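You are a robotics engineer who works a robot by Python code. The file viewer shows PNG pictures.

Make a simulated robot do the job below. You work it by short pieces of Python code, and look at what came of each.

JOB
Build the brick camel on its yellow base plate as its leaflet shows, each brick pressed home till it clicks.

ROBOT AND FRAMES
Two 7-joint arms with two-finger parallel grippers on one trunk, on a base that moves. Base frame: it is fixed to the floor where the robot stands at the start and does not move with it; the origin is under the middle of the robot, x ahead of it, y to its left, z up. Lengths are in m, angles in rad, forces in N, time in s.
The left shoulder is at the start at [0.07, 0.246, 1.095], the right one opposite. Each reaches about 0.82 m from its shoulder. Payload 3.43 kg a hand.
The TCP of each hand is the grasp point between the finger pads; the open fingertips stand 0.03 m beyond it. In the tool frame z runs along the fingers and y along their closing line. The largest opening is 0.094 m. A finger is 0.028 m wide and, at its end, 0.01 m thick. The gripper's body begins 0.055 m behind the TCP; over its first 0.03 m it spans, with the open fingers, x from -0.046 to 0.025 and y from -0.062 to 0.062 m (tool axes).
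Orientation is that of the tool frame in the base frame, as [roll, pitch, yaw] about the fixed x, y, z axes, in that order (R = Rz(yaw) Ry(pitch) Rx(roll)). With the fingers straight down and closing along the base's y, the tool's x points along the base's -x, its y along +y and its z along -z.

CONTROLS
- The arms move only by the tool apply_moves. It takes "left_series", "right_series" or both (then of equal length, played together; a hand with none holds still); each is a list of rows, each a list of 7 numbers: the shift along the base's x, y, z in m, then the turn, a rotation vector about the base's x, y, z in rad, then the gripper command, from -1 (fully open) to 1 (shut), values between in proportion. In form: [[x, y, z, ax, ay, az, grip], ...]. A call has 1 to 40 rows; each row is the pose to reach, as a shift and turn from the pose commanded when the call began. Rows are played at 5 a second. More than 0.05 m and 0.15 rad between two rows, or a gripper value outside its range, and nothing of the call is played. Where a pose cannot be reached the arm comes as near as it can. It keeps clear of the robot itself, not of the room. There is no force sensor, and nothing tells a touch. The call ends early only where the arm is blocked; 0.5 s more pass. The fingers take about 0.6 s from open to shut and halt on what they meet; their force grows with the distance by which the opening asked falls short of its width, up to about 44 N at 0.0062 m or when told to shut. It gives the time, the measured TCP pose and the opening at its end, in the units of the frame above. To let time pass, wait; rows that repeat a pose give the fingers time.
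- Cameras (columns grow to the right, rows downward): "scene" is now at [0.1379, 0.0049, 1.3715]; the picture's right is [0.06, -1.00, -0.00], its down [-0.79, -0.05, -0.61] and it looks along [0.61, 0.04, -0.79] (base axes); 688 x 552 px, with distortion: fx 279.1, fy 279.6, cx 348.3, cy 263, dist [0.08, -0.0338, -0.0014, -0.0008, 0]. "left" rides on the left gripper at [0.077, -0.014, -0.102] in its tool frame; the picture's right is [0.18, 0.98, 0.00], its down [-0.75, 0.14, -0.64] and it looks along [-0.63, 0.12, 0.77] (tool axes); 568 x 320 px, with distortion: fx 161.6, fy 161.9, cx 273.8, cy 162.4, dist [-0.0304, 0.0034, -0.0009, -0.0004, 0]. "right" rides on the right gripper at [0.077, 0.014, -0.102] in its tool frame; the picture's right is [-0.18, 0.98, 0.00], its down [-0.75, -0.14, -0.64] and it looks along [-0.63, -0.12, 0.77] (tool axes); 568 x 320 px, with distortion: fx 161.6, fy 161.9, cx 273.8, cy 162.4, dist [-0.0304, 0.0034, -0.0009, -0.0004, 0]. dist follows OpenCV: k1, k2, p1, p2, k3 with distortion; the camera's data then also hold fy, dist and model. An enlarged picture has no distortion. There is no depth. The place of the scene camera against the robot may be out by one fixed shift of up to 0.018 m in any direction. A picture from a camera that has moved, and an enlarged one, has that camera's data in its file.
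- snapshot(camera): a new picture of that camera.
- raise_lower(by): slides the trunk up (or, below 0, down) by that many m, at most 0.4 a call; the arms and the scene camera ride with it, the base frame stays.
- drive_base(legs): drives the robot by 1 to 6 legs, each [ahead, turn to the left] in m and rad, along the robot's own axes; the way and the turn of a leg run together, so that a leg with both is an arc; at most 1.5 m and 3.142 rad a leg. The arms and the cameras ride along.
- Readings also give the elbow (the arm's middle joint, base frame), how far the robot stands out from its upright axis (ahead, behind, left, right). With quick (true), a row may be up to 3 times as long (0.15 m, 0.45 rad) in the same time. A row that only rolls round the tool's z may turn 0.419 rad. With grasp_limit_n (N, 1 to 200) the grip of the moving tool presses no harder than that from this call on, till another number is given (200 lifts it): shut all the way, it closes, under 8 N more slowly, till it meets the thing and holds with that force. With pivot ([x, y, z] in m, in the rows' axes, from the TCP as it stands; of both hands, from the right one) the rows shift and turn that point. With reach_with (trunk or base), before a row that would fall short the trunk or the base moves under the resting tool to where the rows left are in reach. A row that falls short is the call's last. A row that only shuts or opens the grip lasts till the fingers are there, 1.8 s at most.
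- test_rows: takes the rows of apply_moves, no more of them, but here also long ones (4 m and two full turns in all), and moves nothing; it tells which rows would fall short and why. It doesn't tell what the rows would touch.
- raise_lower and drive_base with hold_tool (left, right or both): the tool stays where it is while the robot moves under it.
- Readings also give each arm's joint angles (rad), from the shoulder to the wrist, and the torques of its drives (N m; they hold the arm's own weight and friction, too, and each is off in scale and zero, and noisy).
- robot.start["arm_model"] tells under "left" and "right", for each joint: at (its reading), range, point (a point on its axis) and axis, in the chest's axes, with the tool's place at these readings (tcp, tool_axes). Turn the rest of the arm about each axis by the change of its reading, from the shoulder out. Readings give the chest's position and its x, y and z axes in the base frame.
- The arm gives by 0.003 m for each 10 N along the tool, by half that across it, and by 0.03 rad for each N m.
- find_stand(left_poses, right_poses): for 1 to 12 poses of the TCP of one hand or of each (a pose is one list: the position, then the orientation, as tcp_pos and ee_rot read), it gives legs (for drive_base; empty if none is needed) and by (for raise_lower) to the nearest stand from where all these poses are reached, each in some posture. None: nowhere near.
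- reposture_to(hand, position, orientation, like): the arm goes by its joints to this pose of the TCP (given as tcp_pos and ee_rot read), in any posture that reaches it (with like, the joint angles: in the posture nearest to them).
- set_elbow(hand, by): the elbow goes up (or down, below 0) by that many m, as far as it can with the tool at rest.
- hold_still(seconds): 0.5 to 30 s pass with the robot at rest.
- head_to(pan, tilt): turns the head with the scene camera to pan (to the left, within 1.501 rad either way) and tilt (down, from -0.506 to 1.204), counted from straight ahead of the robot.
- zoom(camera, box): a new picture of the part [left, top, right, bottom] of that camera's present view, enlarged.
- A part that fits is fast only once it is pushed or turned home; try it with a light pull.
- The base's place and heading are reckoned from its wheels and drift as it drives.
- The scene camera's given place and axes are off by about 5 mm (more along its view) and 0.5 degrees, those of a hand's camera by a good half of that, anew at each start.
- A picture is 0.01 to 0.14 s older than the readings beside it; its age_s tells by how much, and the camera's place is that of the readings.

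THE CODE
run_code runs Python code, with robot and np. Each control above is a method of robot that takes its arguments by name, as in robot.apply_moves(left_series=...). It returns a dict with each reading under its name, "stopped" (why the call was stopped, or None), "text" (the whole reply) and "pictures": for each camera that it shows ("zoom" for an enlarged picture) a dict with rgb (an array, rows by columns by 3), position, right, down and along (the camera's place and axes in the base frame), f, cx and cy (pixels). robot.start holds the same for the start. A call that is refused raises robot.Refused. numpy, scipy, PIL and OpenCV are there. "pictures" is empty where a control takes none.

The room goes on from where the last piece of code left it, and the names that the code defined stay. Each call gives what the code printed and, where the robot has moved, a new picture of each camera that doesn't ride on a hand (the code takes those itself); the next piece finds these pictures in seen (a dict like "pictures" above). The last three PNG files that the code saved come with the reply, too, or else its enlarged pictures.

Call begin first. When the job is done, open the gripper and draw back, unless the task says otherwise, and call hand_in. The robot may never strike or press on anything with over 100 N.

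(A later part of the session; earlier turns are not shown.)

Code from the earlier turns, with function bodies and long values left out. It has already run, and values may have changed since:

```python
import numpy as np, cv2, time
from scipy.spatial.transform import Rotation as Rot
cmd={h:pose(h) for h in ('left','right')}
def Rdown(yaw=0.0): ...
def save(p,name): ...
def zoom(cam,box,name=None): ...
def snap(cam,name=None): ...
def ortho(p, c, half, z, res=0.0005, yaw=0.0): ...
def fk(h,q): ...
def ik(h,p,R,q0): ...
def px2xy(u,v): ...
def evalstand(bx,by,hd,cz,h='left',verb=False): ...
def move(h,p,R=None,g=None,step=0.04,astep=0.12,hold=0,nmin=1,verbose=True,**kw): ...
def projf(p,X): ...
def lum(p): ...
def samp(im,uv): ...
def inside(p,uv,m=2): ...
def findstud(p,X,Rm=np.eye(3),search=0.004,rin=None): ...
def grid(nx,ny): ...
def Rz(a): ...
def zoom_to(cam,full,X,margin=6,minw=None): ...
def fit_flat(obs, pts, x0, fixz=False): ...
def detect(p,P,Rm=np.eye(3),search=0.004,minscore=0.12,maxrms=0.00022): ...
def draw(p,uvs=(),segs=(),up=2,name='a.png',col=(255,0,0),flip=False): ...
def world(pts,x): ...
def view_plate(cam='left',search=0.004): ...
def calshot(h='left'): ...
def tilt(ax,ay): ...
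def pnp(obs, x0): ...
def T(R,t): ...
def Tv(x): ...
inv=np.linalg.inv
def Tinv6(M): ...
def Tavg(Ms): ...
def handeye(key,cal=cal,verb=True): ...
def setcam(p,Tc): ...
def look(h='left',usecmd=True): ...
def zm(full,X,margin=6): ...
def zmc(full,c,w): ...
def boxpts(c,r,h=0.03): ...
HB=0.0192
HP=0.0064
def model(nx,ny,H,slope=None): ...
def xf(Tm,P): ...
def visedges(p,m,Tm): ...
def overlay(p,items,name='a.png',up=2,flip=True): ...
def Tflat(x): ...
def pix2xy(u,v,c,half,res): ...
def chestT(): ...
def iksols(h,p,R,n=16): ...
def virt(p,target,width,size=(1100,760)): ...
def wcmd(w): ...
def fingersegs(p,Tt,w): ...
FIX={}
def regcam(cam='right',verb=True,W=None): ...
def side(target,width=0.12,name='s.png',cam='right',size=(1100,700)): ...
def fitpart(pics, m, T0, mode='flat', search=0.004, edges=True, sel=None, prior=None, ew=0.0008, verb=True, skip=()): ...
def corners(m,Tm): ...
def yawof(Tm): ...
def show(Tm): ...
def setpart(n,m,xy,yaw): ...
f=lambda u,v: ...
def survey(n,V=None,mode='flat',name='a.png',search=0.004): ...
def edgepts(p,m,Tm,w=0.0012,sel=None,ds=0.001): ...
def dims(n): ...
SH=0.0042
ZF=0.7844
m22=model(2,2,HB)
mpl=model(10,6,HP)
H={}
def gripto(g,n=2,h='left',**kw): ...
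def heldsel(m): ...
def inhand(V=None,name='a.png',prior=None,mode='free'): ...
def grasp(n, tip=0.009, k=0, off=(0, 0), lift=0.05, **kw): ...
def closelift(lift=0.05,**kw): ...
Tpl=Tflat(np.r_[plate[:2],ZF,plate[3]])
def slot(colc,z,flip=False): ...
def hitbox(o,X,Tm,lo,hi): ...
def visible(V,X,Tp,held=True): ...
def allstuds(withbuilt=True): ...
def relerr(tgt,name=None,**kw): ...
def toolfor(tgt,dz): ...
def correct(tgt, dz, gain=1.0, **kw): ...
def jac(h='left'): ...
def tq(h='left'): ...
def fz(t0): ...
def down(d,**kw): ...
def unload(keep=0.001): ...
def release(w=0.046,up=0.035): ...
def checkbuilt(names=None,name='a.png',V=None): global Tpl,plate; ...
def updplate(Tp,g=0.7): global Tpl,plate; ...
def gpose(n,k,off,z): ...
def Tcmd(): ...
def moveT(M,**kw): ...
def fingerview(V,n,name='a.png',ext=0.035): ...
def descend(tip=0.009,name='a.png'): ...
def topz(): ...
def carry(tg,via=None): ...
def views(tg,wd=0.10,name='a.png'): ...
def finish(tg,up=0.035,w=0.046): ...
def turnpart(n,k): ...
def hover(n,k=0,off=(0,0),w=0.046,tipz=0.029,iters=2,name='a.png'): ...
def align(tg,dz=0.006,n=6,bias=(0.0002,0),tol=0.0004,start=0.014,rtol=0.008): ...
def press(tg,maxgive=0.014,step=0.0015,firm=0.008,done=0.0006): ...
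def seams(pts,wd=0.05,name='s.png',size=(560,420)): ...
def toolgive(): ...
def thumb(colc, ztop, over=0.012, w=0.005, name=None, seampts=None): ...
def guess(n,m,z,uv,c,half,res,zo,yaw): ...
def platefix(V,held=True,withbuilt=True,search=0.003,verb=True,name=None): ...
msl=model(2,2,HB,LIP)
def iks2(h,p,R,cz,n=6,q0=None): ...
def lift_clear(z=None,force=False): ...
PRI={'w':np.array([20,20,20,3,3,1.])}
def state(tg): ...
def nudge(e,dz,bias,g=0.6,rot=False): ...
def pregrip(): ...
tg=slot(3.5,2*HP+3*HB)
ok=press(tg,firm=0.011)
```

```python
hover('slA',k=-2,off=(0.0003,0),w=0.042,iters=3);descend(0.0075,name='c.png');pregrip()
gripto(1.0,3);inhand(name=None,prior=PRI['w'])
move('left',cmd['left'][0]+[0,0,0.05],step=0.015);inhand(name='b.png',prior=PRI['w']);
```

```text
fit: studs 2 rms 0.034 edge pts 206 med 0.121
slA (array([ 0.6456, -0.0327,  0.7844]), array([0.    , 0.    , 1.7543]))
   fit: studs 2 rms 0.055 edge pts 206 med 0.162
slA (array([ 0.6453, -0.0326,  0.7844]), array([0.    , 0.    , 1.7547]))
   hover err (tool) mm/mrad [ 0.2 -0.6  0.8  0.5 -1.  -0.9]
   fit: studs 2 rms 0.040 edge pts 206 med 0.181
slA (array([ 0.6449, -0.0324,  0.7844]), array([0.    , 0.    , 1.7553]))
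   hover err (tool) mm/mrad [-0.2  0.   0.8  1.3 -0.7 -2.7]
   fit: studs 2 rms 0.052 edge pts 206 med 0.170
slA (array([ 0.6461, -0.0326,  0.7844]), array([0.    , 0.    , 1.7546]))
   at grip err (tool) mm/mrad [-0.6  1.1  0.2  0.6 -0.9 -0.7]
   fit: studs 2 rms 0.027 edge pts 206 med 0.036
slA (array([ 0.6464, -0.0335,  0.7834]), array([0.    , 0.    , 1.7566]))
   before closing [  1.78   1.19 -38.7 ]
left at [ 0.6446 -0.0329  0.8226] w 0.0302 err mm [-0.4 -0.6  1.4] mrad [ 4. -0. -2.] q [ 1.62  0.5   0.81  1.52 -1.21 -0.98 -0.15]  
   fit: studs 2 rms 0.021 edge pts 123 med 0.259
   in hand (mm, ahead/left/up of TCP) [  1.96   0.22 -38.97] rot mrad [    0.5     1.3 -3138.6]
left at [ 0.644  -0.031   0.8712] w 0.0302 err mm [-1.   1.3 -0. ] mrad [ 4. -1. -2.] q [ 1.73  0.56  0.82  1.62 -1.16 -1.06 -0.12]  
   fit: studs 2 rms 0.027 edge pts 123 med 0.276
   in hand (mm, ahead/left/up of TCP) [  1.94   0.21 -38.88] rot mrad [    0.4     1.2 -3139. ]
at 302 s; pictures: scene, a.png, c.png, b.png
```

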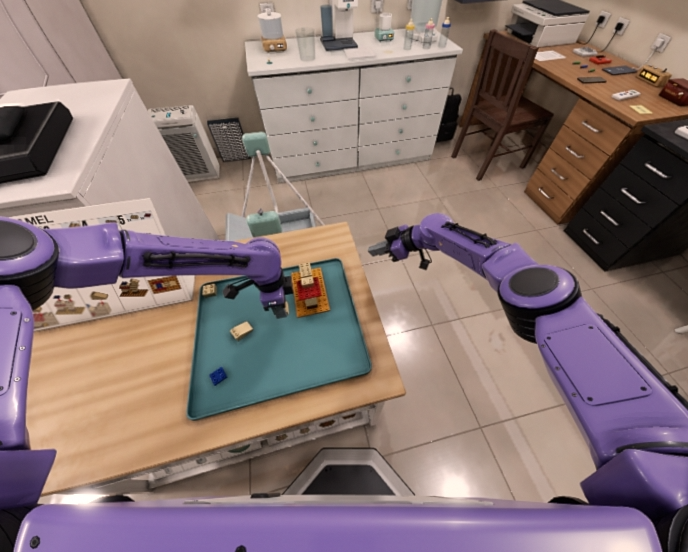

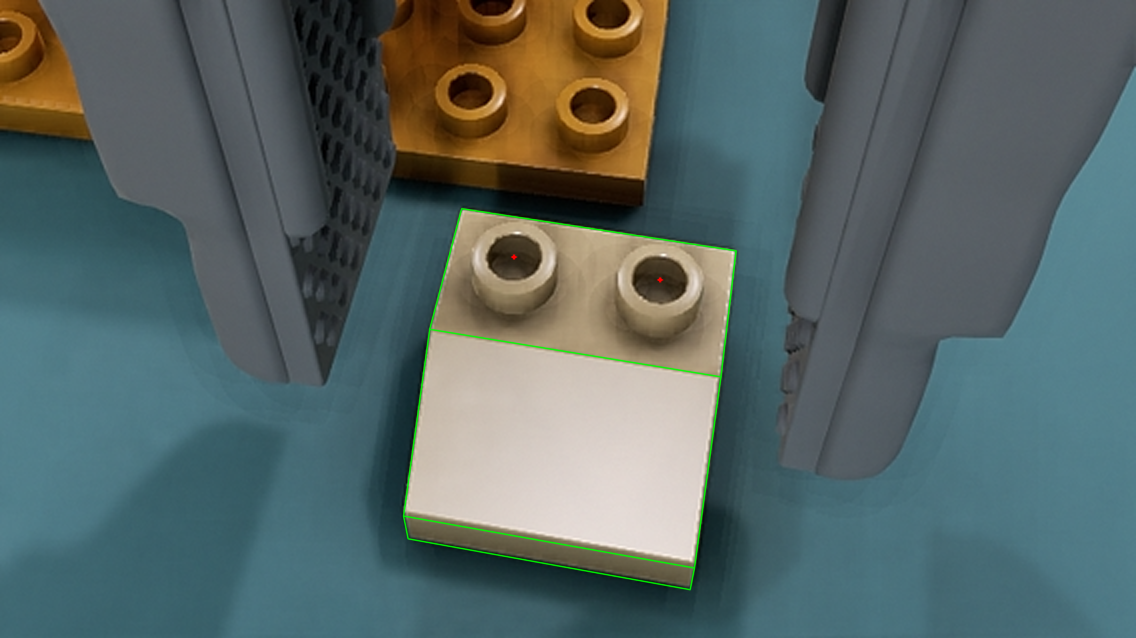

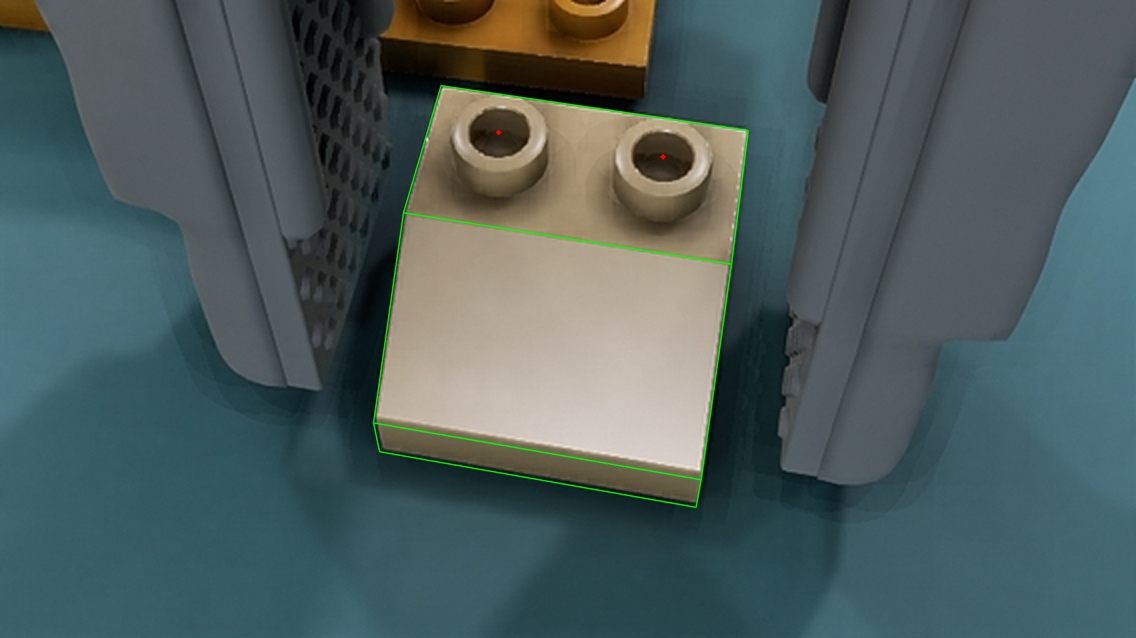

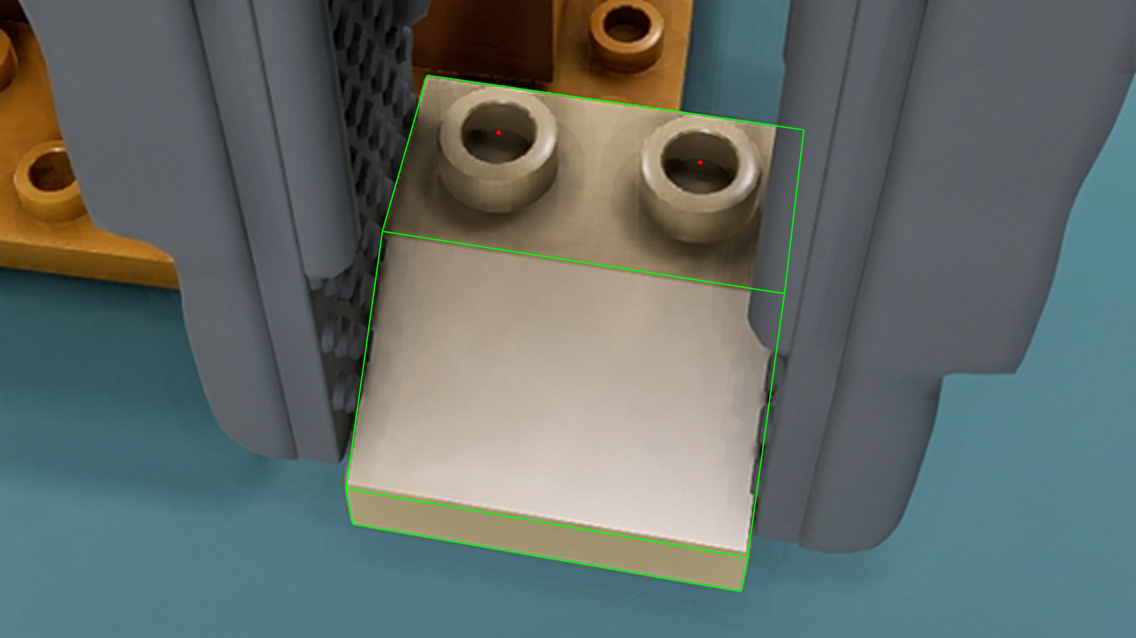

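```python
H['sel']=lambda Q:(np.abs(Q[:,1])<msl['b']-0.0015)&((Q[:,2]<0.0001)|(Q[:,0]<-0.015))
inhand(name=None,prior=PRI['w'])
tg=slot(1.5,2*HP+3*HB,True);carry(T(np.eye(3),[-0.003,0,0])@tg)
e=align(tg,dz=0.027,bias=(-0.003,0),start=None,n=2,tol=0.0008,rtol=0.008)
e=align(tg,dz=0.007,bias=(-0.0022,0),start=None,n=3,tol=0.0007,rtol=0.008)
e=align(tg,dz=0.006,bias=(0,0),start=None,n=6)
views(tg,0.10)
```

```text
fit: studs 2 rms 0.016 edge pts 61 med 0.007
   in hand (mm, ahead/left/up of TCP) [  1.93   0.21 -38.93] rot mrad [    0.4     0.2 -3138.6]
left at [ 0.6838 -0.1053  0.9428] w 0.0302 err mm [-0.5  1.2  0.7] mrad [-2. -2. -4.] q [ 1.97  0.22  0.67  1.46 -0.67 -1.04  1.34]  
cmdz 0.9421 | slot mm [-3.49  0.48 49.77] mrad [-3. -1. -4.] | hand [  1.8   0.1 -38.8] [-0.  2.  2.] | give [-0.7  0.6  1.2] | Fz 0.0 | n 18
cmdz 0.9194 | slot mm [-3.55  0.48 27.49] mrad [-3.  2. -3.] | hand [  1.8   0.1 -38.7] [-0.  5.  2.] | give [-1.1  0.8  1.7] | Fz -1.8 | n 12
cmdz 0.9194 | slot mm [-3.55  0.48 27.46] mrad [-3.  4. -3.] | hand [  1.8   0.2 -38.8] [-0.  7.  2.] | give [-1.1  0.8  1.7] | Fz 0.0 | n 12
cmdz 0.8989 | slot mm [-2.17 -0.29  6.97] mrad [-2.  2. -3.] | hand [  1.8   0.1 -38.6] [-0.  8.  3.] | give [-0.7  0.4  1.5] | Fz 0.6 | n 12
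cmdz 0.8989 | slot mm [-2.17 -0.29  6.88] mrad [-2.  2. -3.] | hand [  1.8   0.1 -38.7] [-0.  9.  3.] | give [-0.7  0.4  1.5] | Fz 0.0 | n 12
cmdz 0.8980 | slot mm [-1.1   0.25  5.54] mrad [-2.  4. -3.] | hand [  1.8   0.1 -38.6] [-1.  9.  3.] | give [-1.1  0.6  1. ] | Fz 1.6 | n 12
cmdz 0.8985 | slot mm [-0.89  0.45  5.52] mrad [-2.  2. -3.] | hand [  1.8   0.1 -38.7] [-1.  9.  2.] | give [-1.6  0.9  0.6] | Fz 2.8 | n 12
cmdz 0.8990 | slot mm [0.46 0.03 6.12] mrad [ 1.  7. -2.] | hand [  1.8   0.1 -38.8] [-1. 10.  2.] | give [-0.5  0.8  0.7] | Fz 0.1 | n 10
cmdz 0.8988 | slot mm [ 0.55 -0.    6.29] mrad [-1.  7. -3.] | hand [  1.8   0.1 -38.7] [-1. 10.  2.] | give [-0.2  0.9  0.9] | Fz 0.9 | n 10
cmdz 0.8985 | slot mm [-0.48 -0.86  6.2 ] mrad [ 1.  7. -3.] | hand [  1.8   0.1 -38.8] [-1. 10.  2.] | give [-0.7 -0.1  1.2] | Fz -0.5 | n 10
cmdz 0.8983 | slot mm [-0.08 -0.64  5.82] mrad [-1.  8. -3.] | hand [  1.8   0.1 -38.8] [-1. 10.  2.] | give [-0.5 -0.2  1. ] | Fz 1.0 | n 10
at 312 s; pictures: scene, s.png, a.png
```

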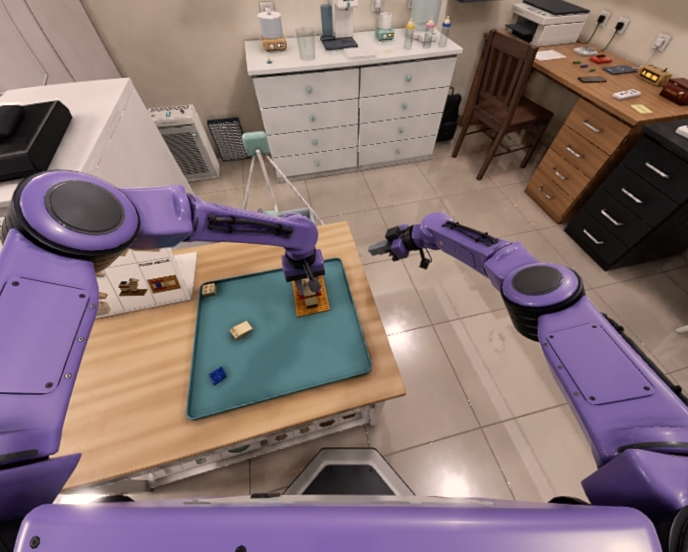

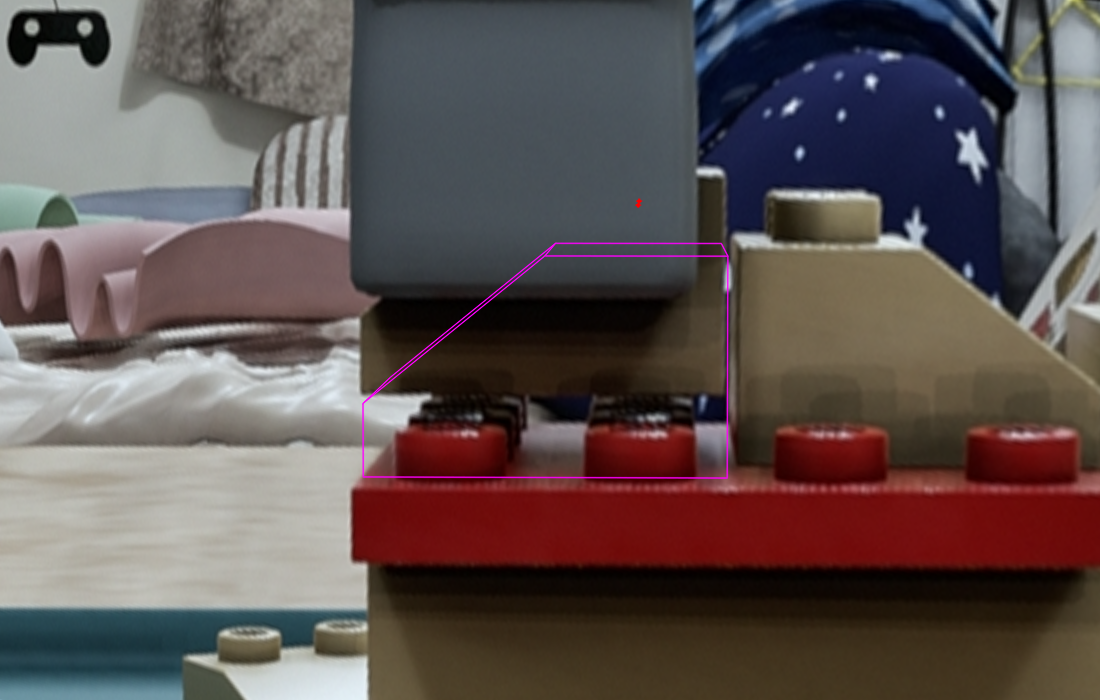

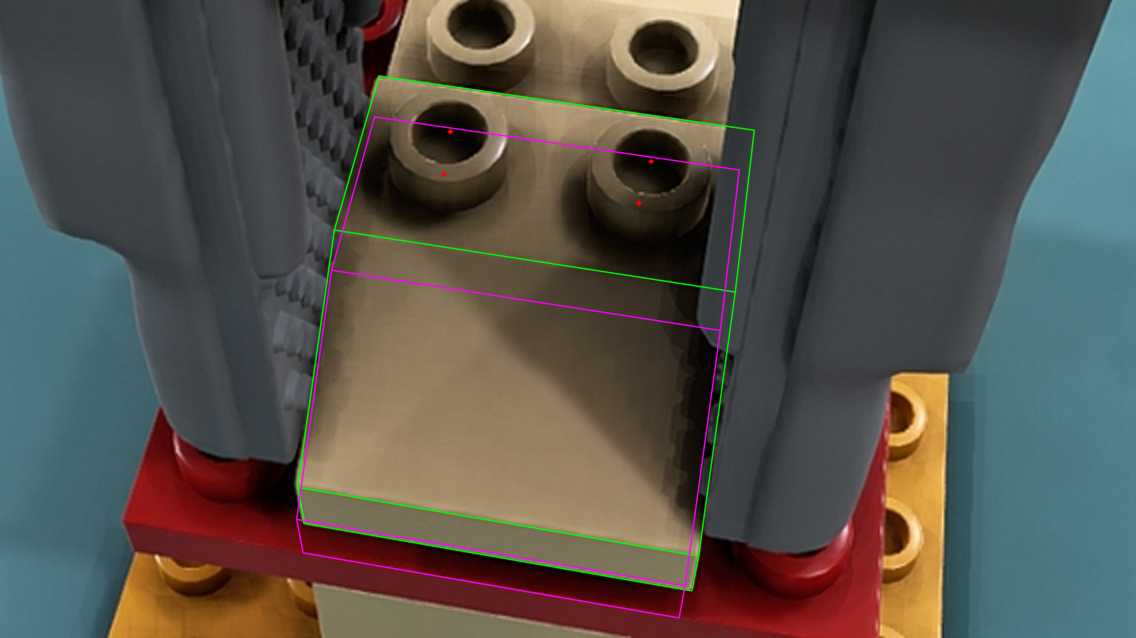

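```python
e=align(tg,dz=0.0055,bias=(0.0002,0),start=None,n=4,rtol=0.015,tol=0.00045)
ok=np.abs(e[:2]).max()<0.0007 and press(tg,firm=0.011)
if ok: finish(tg,w=0.044)
q=side(xf(Tpl,[-0.03,0,0.075]),0.10,'s.png')
```

```text
cmdz 0.8983 | slot mm [-0.11 -0.64  5.92] mrad [-2.  8. -3.] | hand [  1.8   0.1 -38.7] [-1. 10.  2.] | give [-0.5 -0.2  1. ] | Fz 0.0 | n 10
cmdz 0.8979 | slot mm [-0.1   0.45  4.83] mrad [-2.  3. -3.] | hand [  1.8   0.1 -38.8] [-1. 10.  2.] | give [-1.1  0.3  0.5] | Fz -1.7 | n 12
cmdz 0.8986 | slot mm [-0.03 -0.28  5.08] mrad [-2.  4. -4.] | hand [  1.8   0.1 -38.8] [-1. 11.  2.] | give [-1.  -0.2  0.1] | Fz 0.9 | n 12
cmdz 0.8971 | slot mm [-0.63 -0.5   5.44] mrad [-2.  4. -3.] | hand [  1.8   0.1 -38.7] [-1. 11.  2.] | give [-1.6 -0.5  1.8] | Fz 1.6 | n 12
cmdz 0.8956 | slot mm [-0.72 -0.54  3.59] mrad [-2.  4. -4.] | hand [  1.8   0.1 -38.8] [-1. 11.  2.] | give [-1.6 -0.6  1.5] | Fz -0.6 | n 12
cmdz 0.8941 | slot mm [-0.73 -0.53  3.56] mrad [-3.  3. -4.] | hand [  1.8   0.1 -38.8] [-1. 11.  2.] | give [-1.7 -0.6  3. ] | Fz -2.1 | n 12
cmdz 0.8926 | slot mm [-0.72 -0.54  3.63] mrad [-3.  2. -4.] | hand [  1.8   0.1 -38.7] [-1. 11.  1.] | give [-1.7 -0.6  4.5] | Fz -6.4 | n 12
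cmdz 0.8911 | slot mm [-0.7  -0.53  3.47] mrad [-5. -1. -4.] | hand [  1.8   0.1 -38.8] [-1. 11.  2.] | give [-1.8 -0.5  5.9] | Fz -12.7 | n 12
cmdz 0.8896 | slot mm [-0.69 -0.54  3.5 ] mrad [-4. -1. -3.] | hand [  1.8   0.1 -38.8] [-1. 10.  2.] | give [-1.8 -0.5  7.4] | Fz -14.1 | n 12
cmdz 0.8881 | slot mm [-0.67 -0.55  3.51] mrad [-5. -1. -4.] | hand [  1.8   0.1 -38.7] [-1. 11.  1.] | give [-1.8 -0.5  8.8] | Fz -16.2 | n 12
cmdz 0.8866 | slot mm [-0.69 -0.55  3.48] mrad [-5. -1. -4.] | hand [  1.8   0.1 -38.8] [-1. 11.  2.] | give [-1.8 -0.5 10.4] | Fz -17.4 | n 12
cmdz 0.8851 | slot mm [-0.66 -0.56  3.48] mrad [-5. -1. -4.] | hand [  1.8   0.1 -38.8] [-1. 10.  2.] | give [-1.8 -0.5 11.9] | Fz -22.7 | n 12
cmdz 0.8836 | slot mm [-0.68 -0.57  3.56] mrad [-5. -1. -4.] | hand [  1.8   0.1 -38.6] [-1. 10.  1.] | give [-1.8 -0.5 13.4] | Fz -26.0 | n 12
cmdz 0.8821 | slot mm [-0.62 -0.57  3.37] mrad [-6. -1. -4.] | hand [  1.8   0.1 -38.8] [-1. 11.  2.] | give [-1.8 -0.5 14.8] | Fz -26.1 | n 12
give limit
at 317 s; pictures: scene, s.png
```

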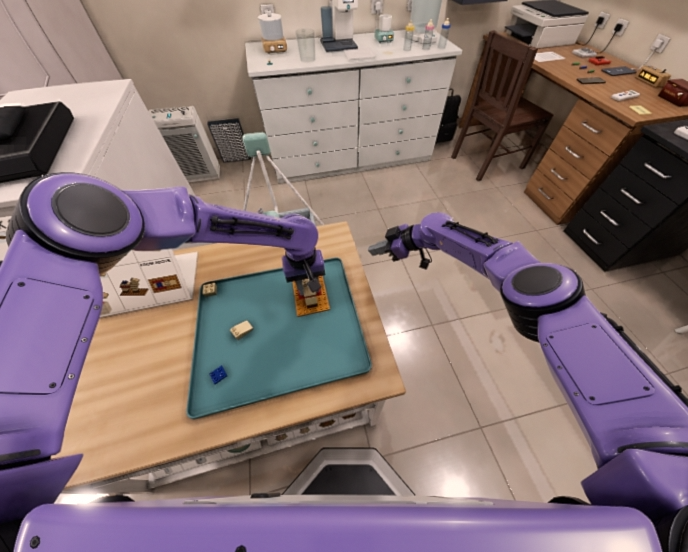

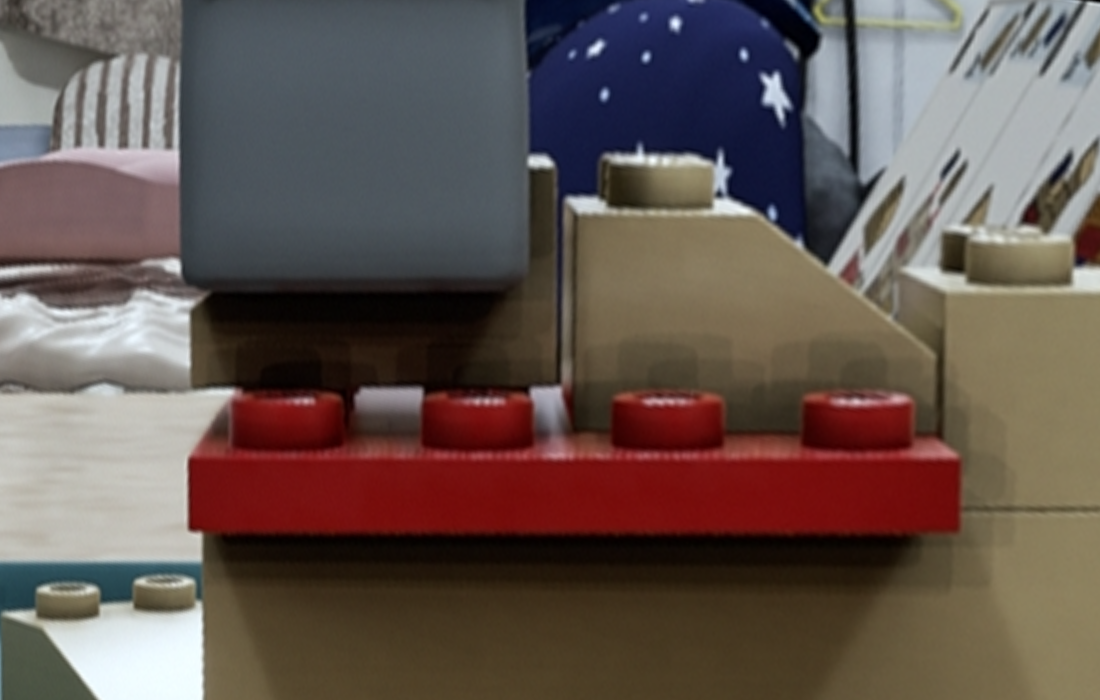

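```python
def press(tg,maxgive=0.014,step=0.0015,firm=0.008,done=0.0007,bias=None,tol=0.0006):
    zs=[]
    for i in range(24):
        down(step);e=state(tg);gv=H['give'][2]/1000;H['e']=e
        if e[2]<done:
            down(max(0.0015,firm-gv),step=0.002);e=state(tg);H['e']=e
            print('seated');return True
        if bias is not None and np.abs(e[:2]-bias).max()>tol and e[2]>0.003: print('off the mark');return False
        if e[2]>0.0038 and gv>0.005: print('stands on the studs');return False
        if gv>maxgive: print('give limit');return False
        if np.abs(e[3:5]).max()>0.04: print('tilting');return False
    return False
move('left',cmd['left'][0]+[0,0,0.0155],step=0.003,verbose=False)
e=align(tg,dz=0.0048,bias=(0.0004,0),start=None,n=6,rtol=0.015,tol=0.00035)
q=side(xf(Tpl,[-0.04,0,0.08]),0.06,'s.png')
```

```text
cmdz 0.8976 | slot mm [-0.23 -0.61  5.84] mrad [ 0.  6. -1.] | hand [  1.8   0.1 -38.8] [-1. 11.  2.] | give [-1.1 -0.6  1.8] | Fz 0.0 | n 10
cmdz 0.8965 | slot mm [-0.07  0.65  5.15] mrad [-2.  4. -2.] | hand [  1.8   0.1 -38.7] [-2. 11.  1.] | give [-1.6  0.2  2. ] | Fz -3.7 | n 12
cmdz 0.8962 | slot mm [0.42 0.69 4.08] mrad [ 1.  8. -0.] | hand [  1.8   0.1 -38.8] [-1. 11.  2.] | give [-1.3  0.5  1.4] | Fz -4.2 | n 10
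cmdz 0.8969 | slot mm [ 0.47 -0.07  4.38] mrad [ 1.  8. -0.] | hand [  1.8   0.1 -38.8] [-1. 11.  2.] | give [-1.1  0.1  1. ] | Fz -2.2 | n 10
at 320 s; pictures: scene, s.png
```

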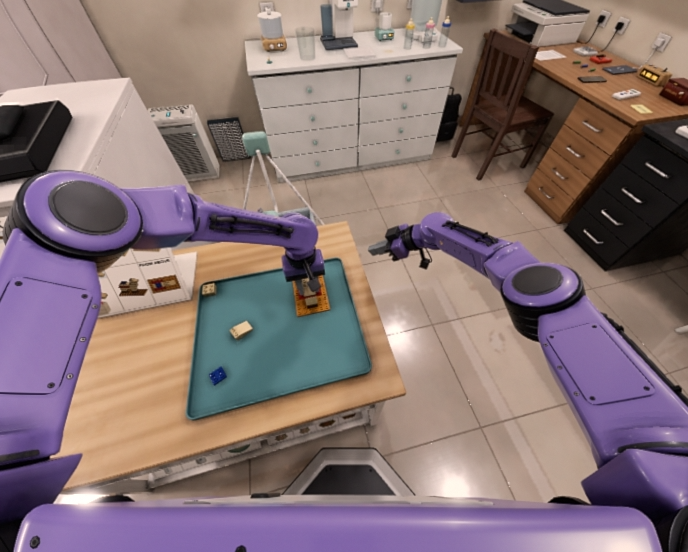

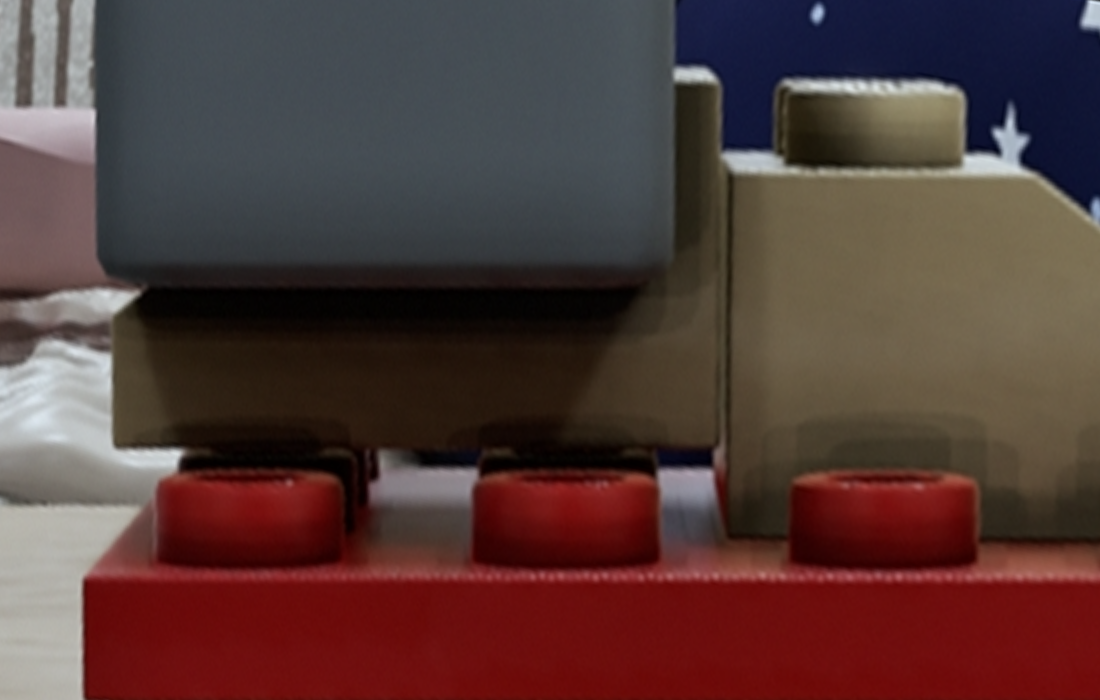

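```python
ok=press(tg,firm=0.011,bias=np.array([0.0004,0]),tol=0.0007)
if ok: finish(tg,w=0.044)
q=side(xf(Tpl,[-0.03,0,0.075]),0.10,'s.png')
```

```text
cmdz 0.8954 | slot mm [ 0.71 -0.3   3.73] mrad [-0.  8. -1.] | hand [  1.8   0.1 -38.7] [-2. 11.  1.] | give [-0.8 -0.   1.8] | Fz -2.1 | n 10
cmdz 0.8939 | slot mm [ 0.15 -0.14  2.85] mrad [-3.  3. -1.] | hand [  1.8   0.1 -38.8] [-2. 11.  2.] | give [-1.7  0.1  2.5] | Fz -1.9 | n 12
cmdz 0.8924 | slot mm [ 0.16 -0.13  2.69] mrad [-3.  1. -1.] | hand [  1.8   0.1 -38.8] [-2. 11.  2.] | give [-1.7  0.1  3.8] | Fz -2.5 | n 12
cmdz 0.8909 | slot mm [ 0.2  -0.13  2.41] mrad [-4.  1. -1.] | hand [  1.8   0.1 -38.7] [-2. 11.  1.] | give [-1.6  0.1  4.9] | Fz -9.5 | n 12
cmdz 0.8894 | slot mm [ 0.17 -0.14  2.06] mrad [-4.  0. -0.] | hand [  1.8   0.1 -38.8] [-2. 11.  2.] | give [-1.7  0.1  6.2] | Fz -12.2 | n 12
cmdz 0.8879 | slot mm [ 0.22 -0.13 -0.57] mrad [-6.  0. -0.] | hand [  1.8   0.1 -38.8] [-2. 11.  1.] | give [-1.7  0.2  5.1] | Fz -10.1 | n 12
cmdz 0.8820 | slot mm [ 0.21 -0.15 -0.51] mrad [-6.  1. -1.] | hand [  1.8   0.1 -38.7] [-2. 11.  1.] | give [-1.7  0.2 11. ] | Fz -20.1 | n 12
seated
cmdz 0.8920 | slot mm [ 0.27 -0.13 -0.66] mrad [-5.  3. -0.] | hand [  1.8   0.1 -38.8] [-2. 11.  1.] | give [-1.6  0.2  0.9] | Fz 1.6 | n 12
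   plate: studs 27 of 27 med 0.024 outl 0 off mm/mrad [-0.5 -1.2  0.2  1.2  3.3 -4.5]
   fit: studs 2 rms 0.028 edge pts 203 med 0.070
slA vs slot mm [-0.24 -0.02 -0.07] mrad [-2. 15.  4.]
at 327 s; pictures: scene, a.png, s.png
```

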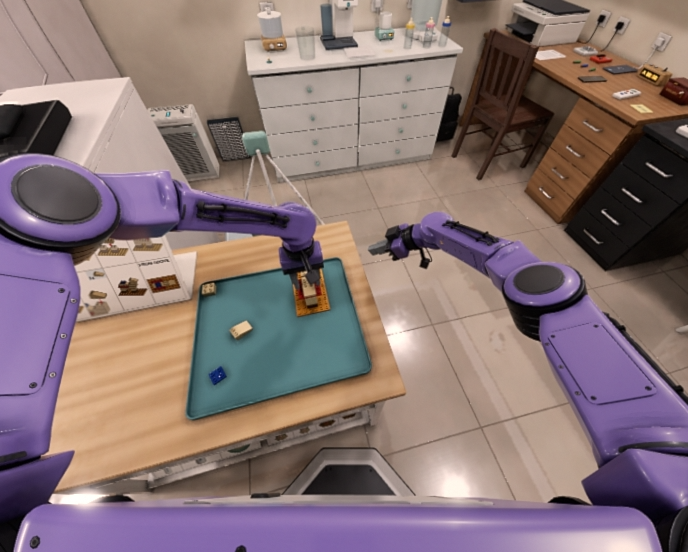

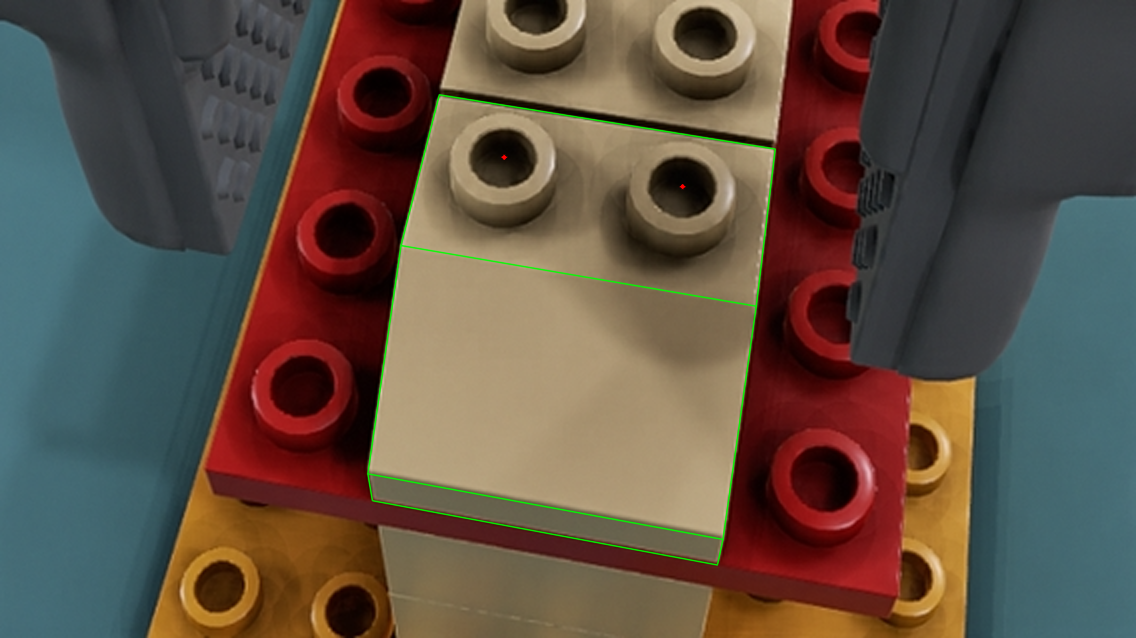

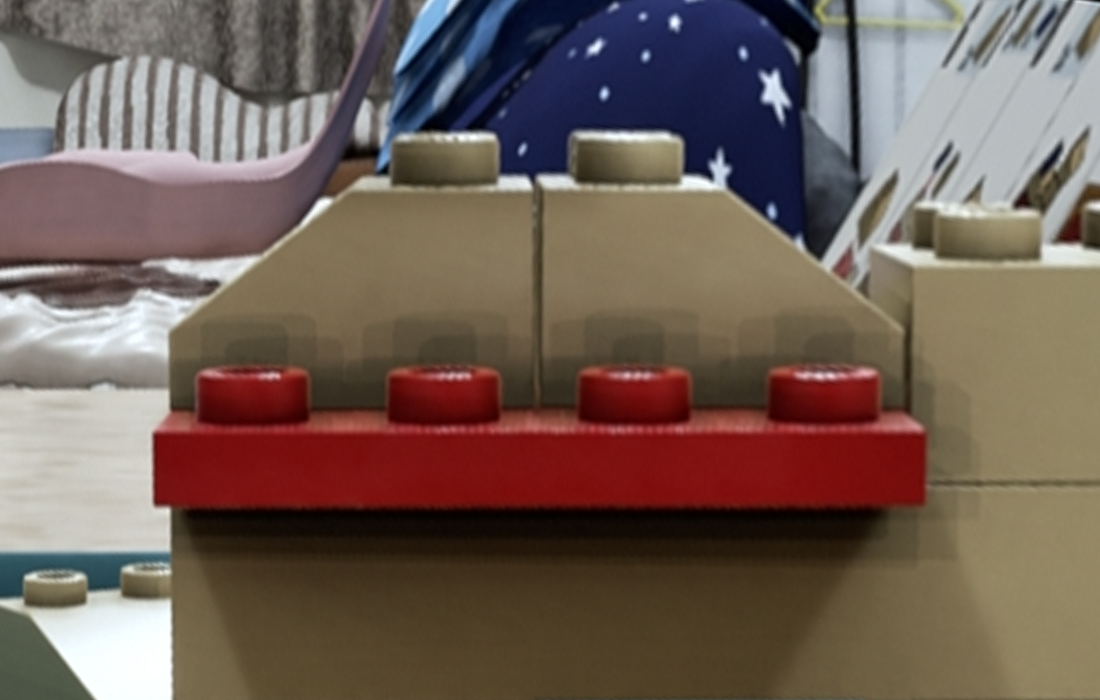

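```python
lift_clear()
move('left',[0.72,0.12,0.95],Rdown(0.226),g=wcmd(0.05))
V=look();save(cv2.resize(V['rgb'],None,fx=2,fy=2,interpolation=cv2.INTER_CUBIC),'a.png')
z=zm(V,boxpts((0.745,0.21),0.05),2)
save(ortho(z,(0.745,0.21),(0.06,0.07),0.797,0.0002,0.226),'b.png');print(V['position'])
scn=snap('scene');zs=zoom('scene',[120,180,260,320],'c.png')
```

```text
left at [0.7207 0.1195 0.952 ] w 0.0505 err mm [ 0.7 -0.5  2. ] mrad [ 3. -3. -5.] q [ 1.98  0.65  0.57  1.36 -0.7  -1.14  0.91]  
[0.64987331 0.09163778 1.05288549]
at 330 s; pictures: scene, a.png, b.png, c.png
```

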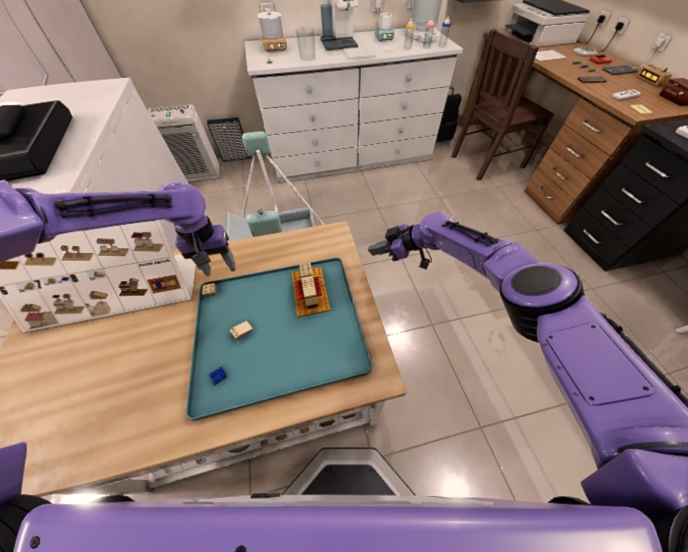

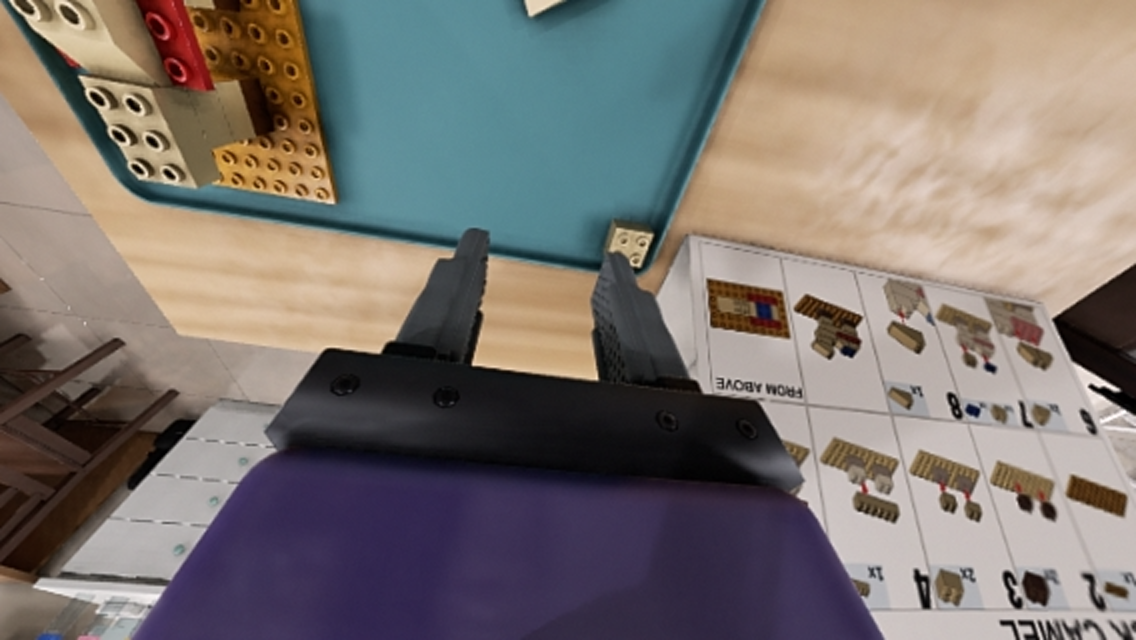

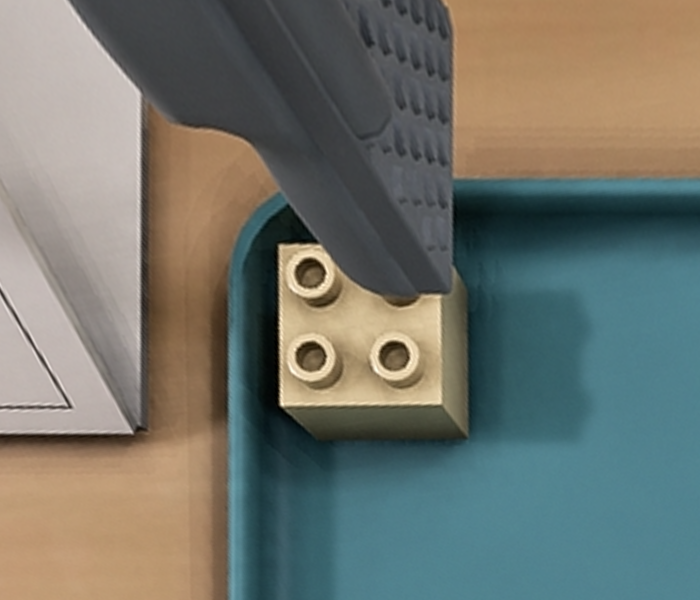

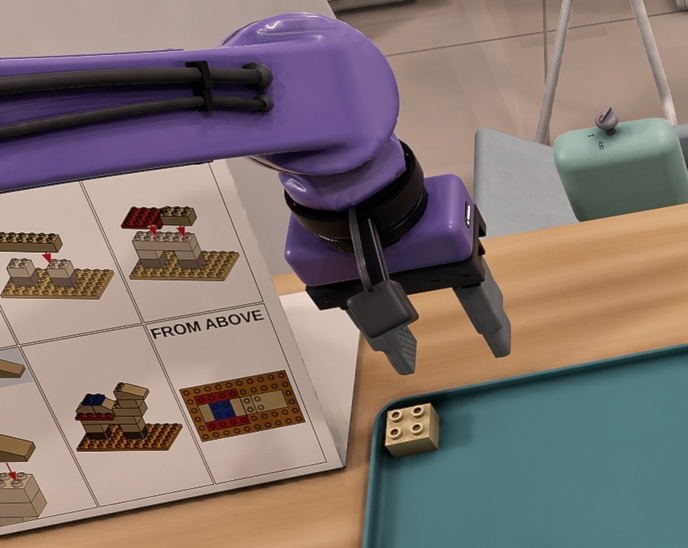

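```python
guess('tanFL',m22,z,(353,316),(0,0),(0.06,0.07),0.0002,0.797,0.226) if False else None
d=np.array([0.06-316.5*0.0002,0.07-353.5*0.0002,0]);X=np.r_[0.745,0.21,0.797]+Rz(0.226)@d;o=z['position'];X=o+(X-o)*(ZF+HB+SH-o[2])/(0.797-o[2])
setpart('tanFL',m22,X[:2],0.226-np.pi/2);survey('tanFL',V,name=None)
FIX['right']=FIX['right'].copy();regcam(W=xf(Tpl,mpl['studs']))
wp=np.r_[0.745,-0.19,0.797]+Rz(0.226)@[0,-0.0236,0]
q=side(wp,0.08,None)
segs=[]
for zz,c in ((0.795,(255,0,0)),(0.797,(0,255,0)),(0.799,(255,255,0))):
    a=wp+Rz(0.226)@[-0.03,0,zz-0.797];b=wp+Rz(0.226)@[0.0,0,zz-0.797];uv=projf(q,np.array([a,b]));segs.append((uv[0],uv[1],c))
draw(q,[],segs,1,'s.png');
```

```text
fit: studs 3 rms 0.031 edge pts 215 med 0.032
tanFL (array([0.7384, 0.2042, 0.7844]), array([ 0.    ,  0.    , -1.3352]))
52 [-0.1  0.5 -0.7 -0.1 -0.8  0.6] 0.1433626321063457
47 [ 0.  -0.   0.   0.1  0.  -0. ] 0.12129492263431985
at 330 s; pictures: s.png
```

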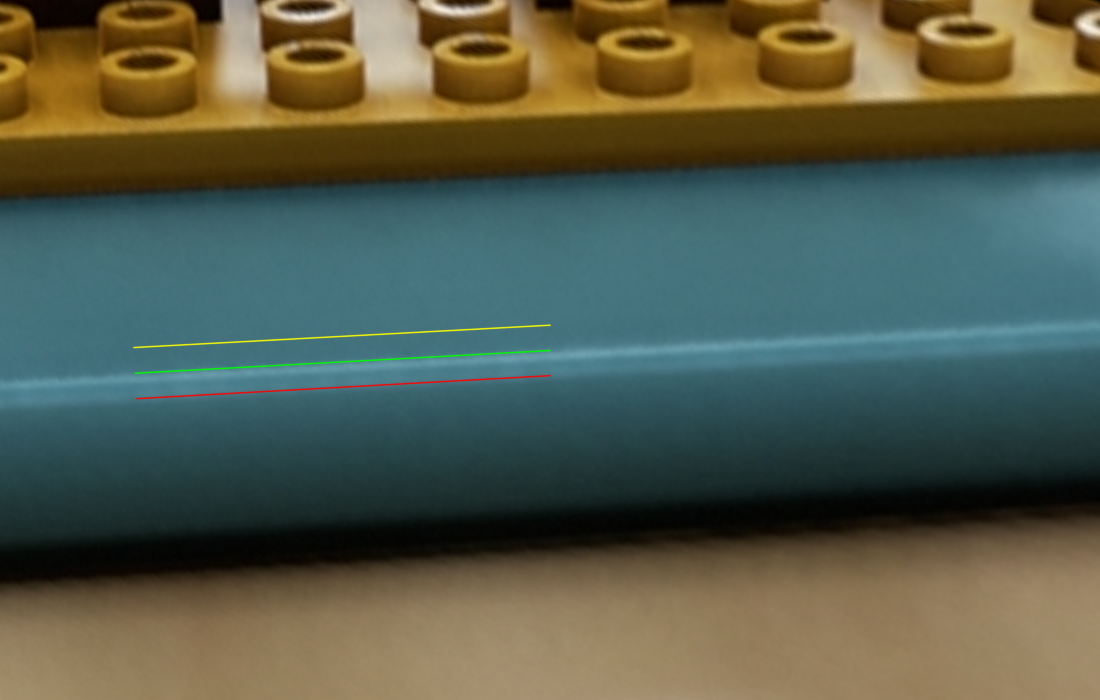

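```python
move('left',[0.72,0.14,0.94],Rdown(-1.335),g=wcmd(0.038))
move('left',[0.738,0.204,0.90],step=0.02)
survey('tanFL',name='a.png')
zoom('scene',[130,190,270,320],'c.png')
q=side([0.745,0.22,0.92],0.35,'s.png')
```

```text
left at [0.7183 0.1409 0.9411] w 0.0385 err mm [-1.7  0.9  1.1] mrad [-2.  0.  2.] q [ 1.83  0.8   0.84  1.33 -0.87 -1.3  -0.57]  
left at [0.7351 0.2032 0.9017] w 0.0385 err mm [-2.9 -0.8  1.7] mrad [-3.  4.  1.] q [ 1.67  0.78  0.86  1.07 -0.81 -1.26 -0.82]  
   fit: studs 4 rms 0.016 edge pts 193 med 0.037
tanFL (array([0.7396, 0.2038, 0.7844]), array([ 0.    ,  0.    , -1.3369]))
at 334 s; pictures: scene, a.png, c.png, s.png
```

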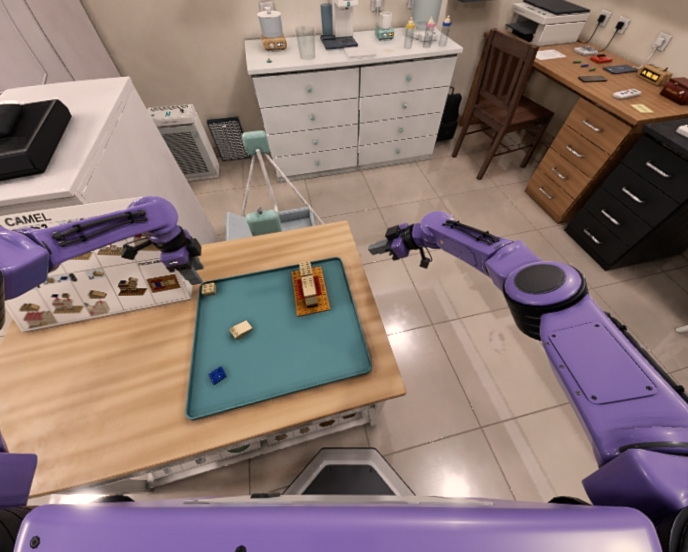

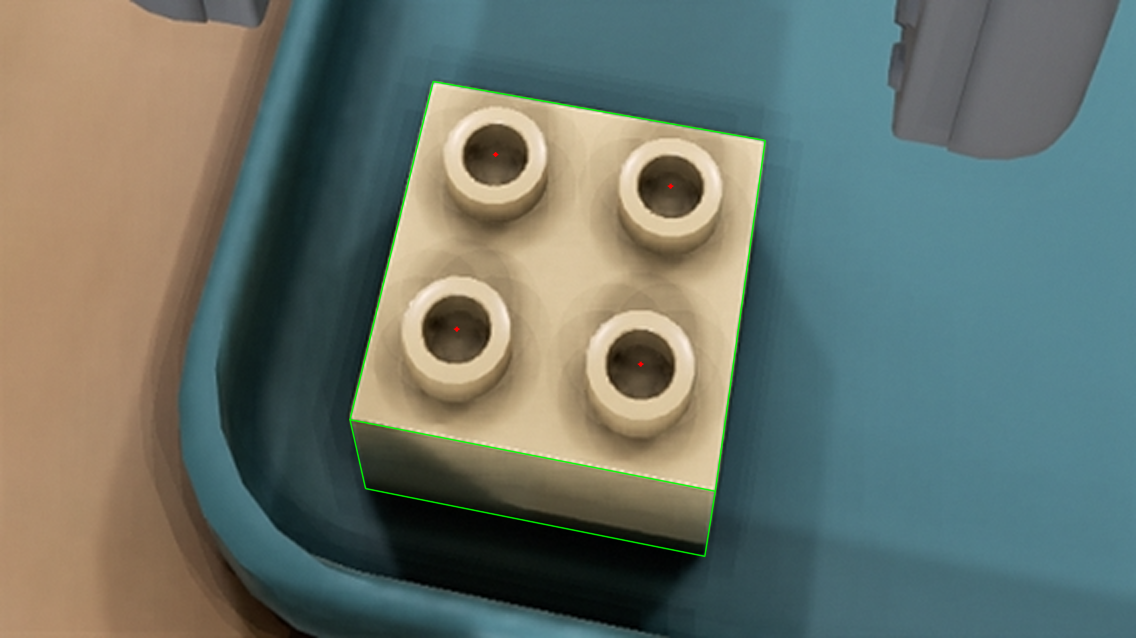

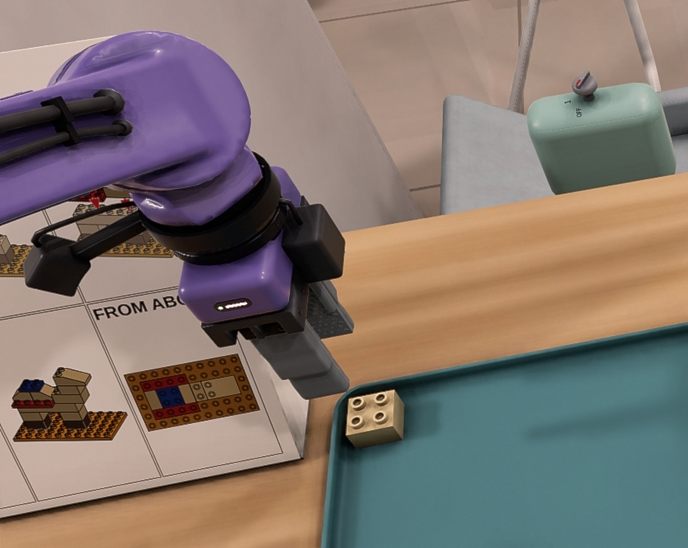

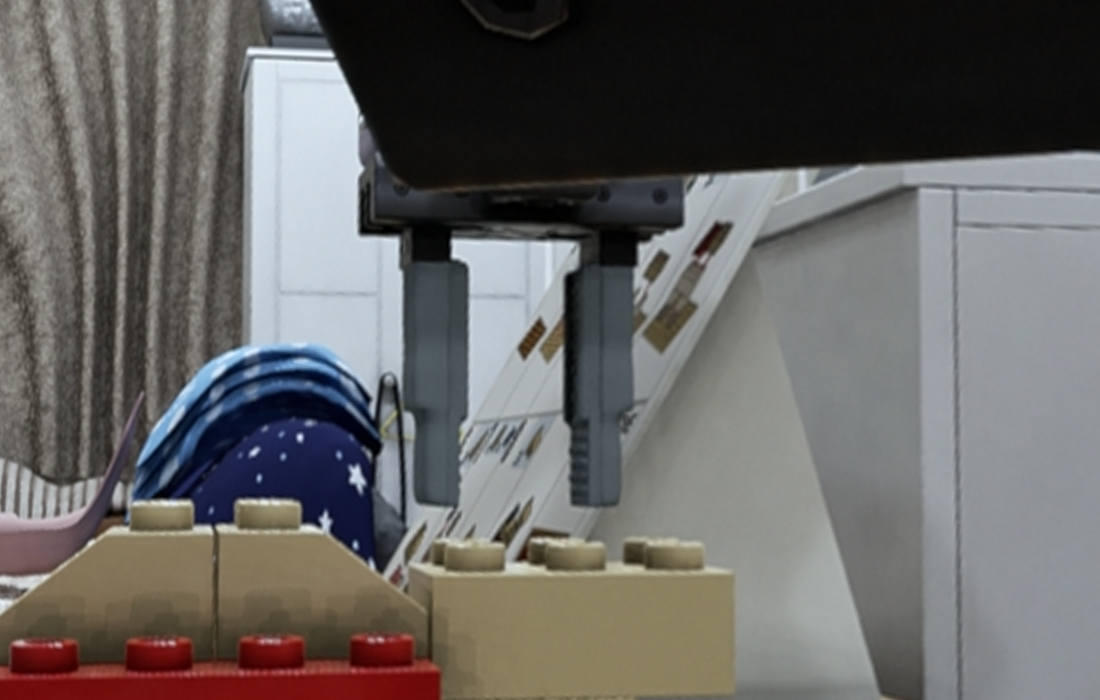

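```python
hover('tanFL',w=0.038,iters=3,name=None);descend(0.0145,name=None);pregrip()
dzv=-(T(Rdown(0),[0,0,0])@H['T'])[2,3]-0.03;print('tip over floor',dzv)
if dzv>0.014: down(dzv-0.0134);pregrip()
fingerview(look(),'tanFL');zoom('scene',[160,230,250,310],'c.png');
```

```text
fit: studs 4 rms 0.023 edge pts 193 med 0.034
tanFL (array([0.7395, 0.2038, 0.7844]), array([ 0.    ,  0.    , -1.3378]))
   fit: studs 4 rms 0.089 edge pts 184 med 0.146
tanFL (array([0.7381, 0.2046, 0.7844]), array([ 0.    ,  0.    , -1.3411]))
   hover err (tool) mm/mrad [-0.1 -0.9  0.  -3.1  0.9  7. ]
   fit: studs 4 rms 0.039 edge pts 189 med 0.050
tanFL (array([0.7386, 0.2036, 0.7844]), array([ 0.   ,  0.   , -1.339]))
   hover err (tool) mm/mrad [-0.6 -0.1  0.3 -1.1  0.3 -2.9]
   fit: studs 4 rms 0.057 edge pts 190 med 0.089
tanFL (array([0.7386, 0.2034, 0.7844]), array([ 0.    ,  0.    , -1.3379]))
   hover err (tool) mm/mrad [-0.5  0.1  0.3 -0.7  0.3 -3.9]
   fit: studs 4 rms 0.051 edge pts 188 med 0.093
tanFL (array([0.738 , 0.2036, 0.7844]), array([ 0.    ,  0.    , -1.3375]))
   at grip err (tool) mm/mrad [-0.8 -0.2  0.2 -1.2  0.2 -3.5]
   fit: studs 4 rms 0.039 edge pts 189 med 0.038
tanFL (array([0.7381, 0.2032, 0.7837]), array([ 0.    ,  0.    , -1.3352]))
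   before closing [  1.28  -0.11 -45.39]
tip over floor 0.01539324468326389
   fit: studs 4 rms 0.046 edge pts 188 med 0.040
tanFL (array([0.739 , 0.203 , 0.7842]), array([ 0.    ,  0.    , -1.3347]))
   before closing [  0.54  -0.24 -43.01]
at 339 s; pictures: scene, a.png, c.png
```

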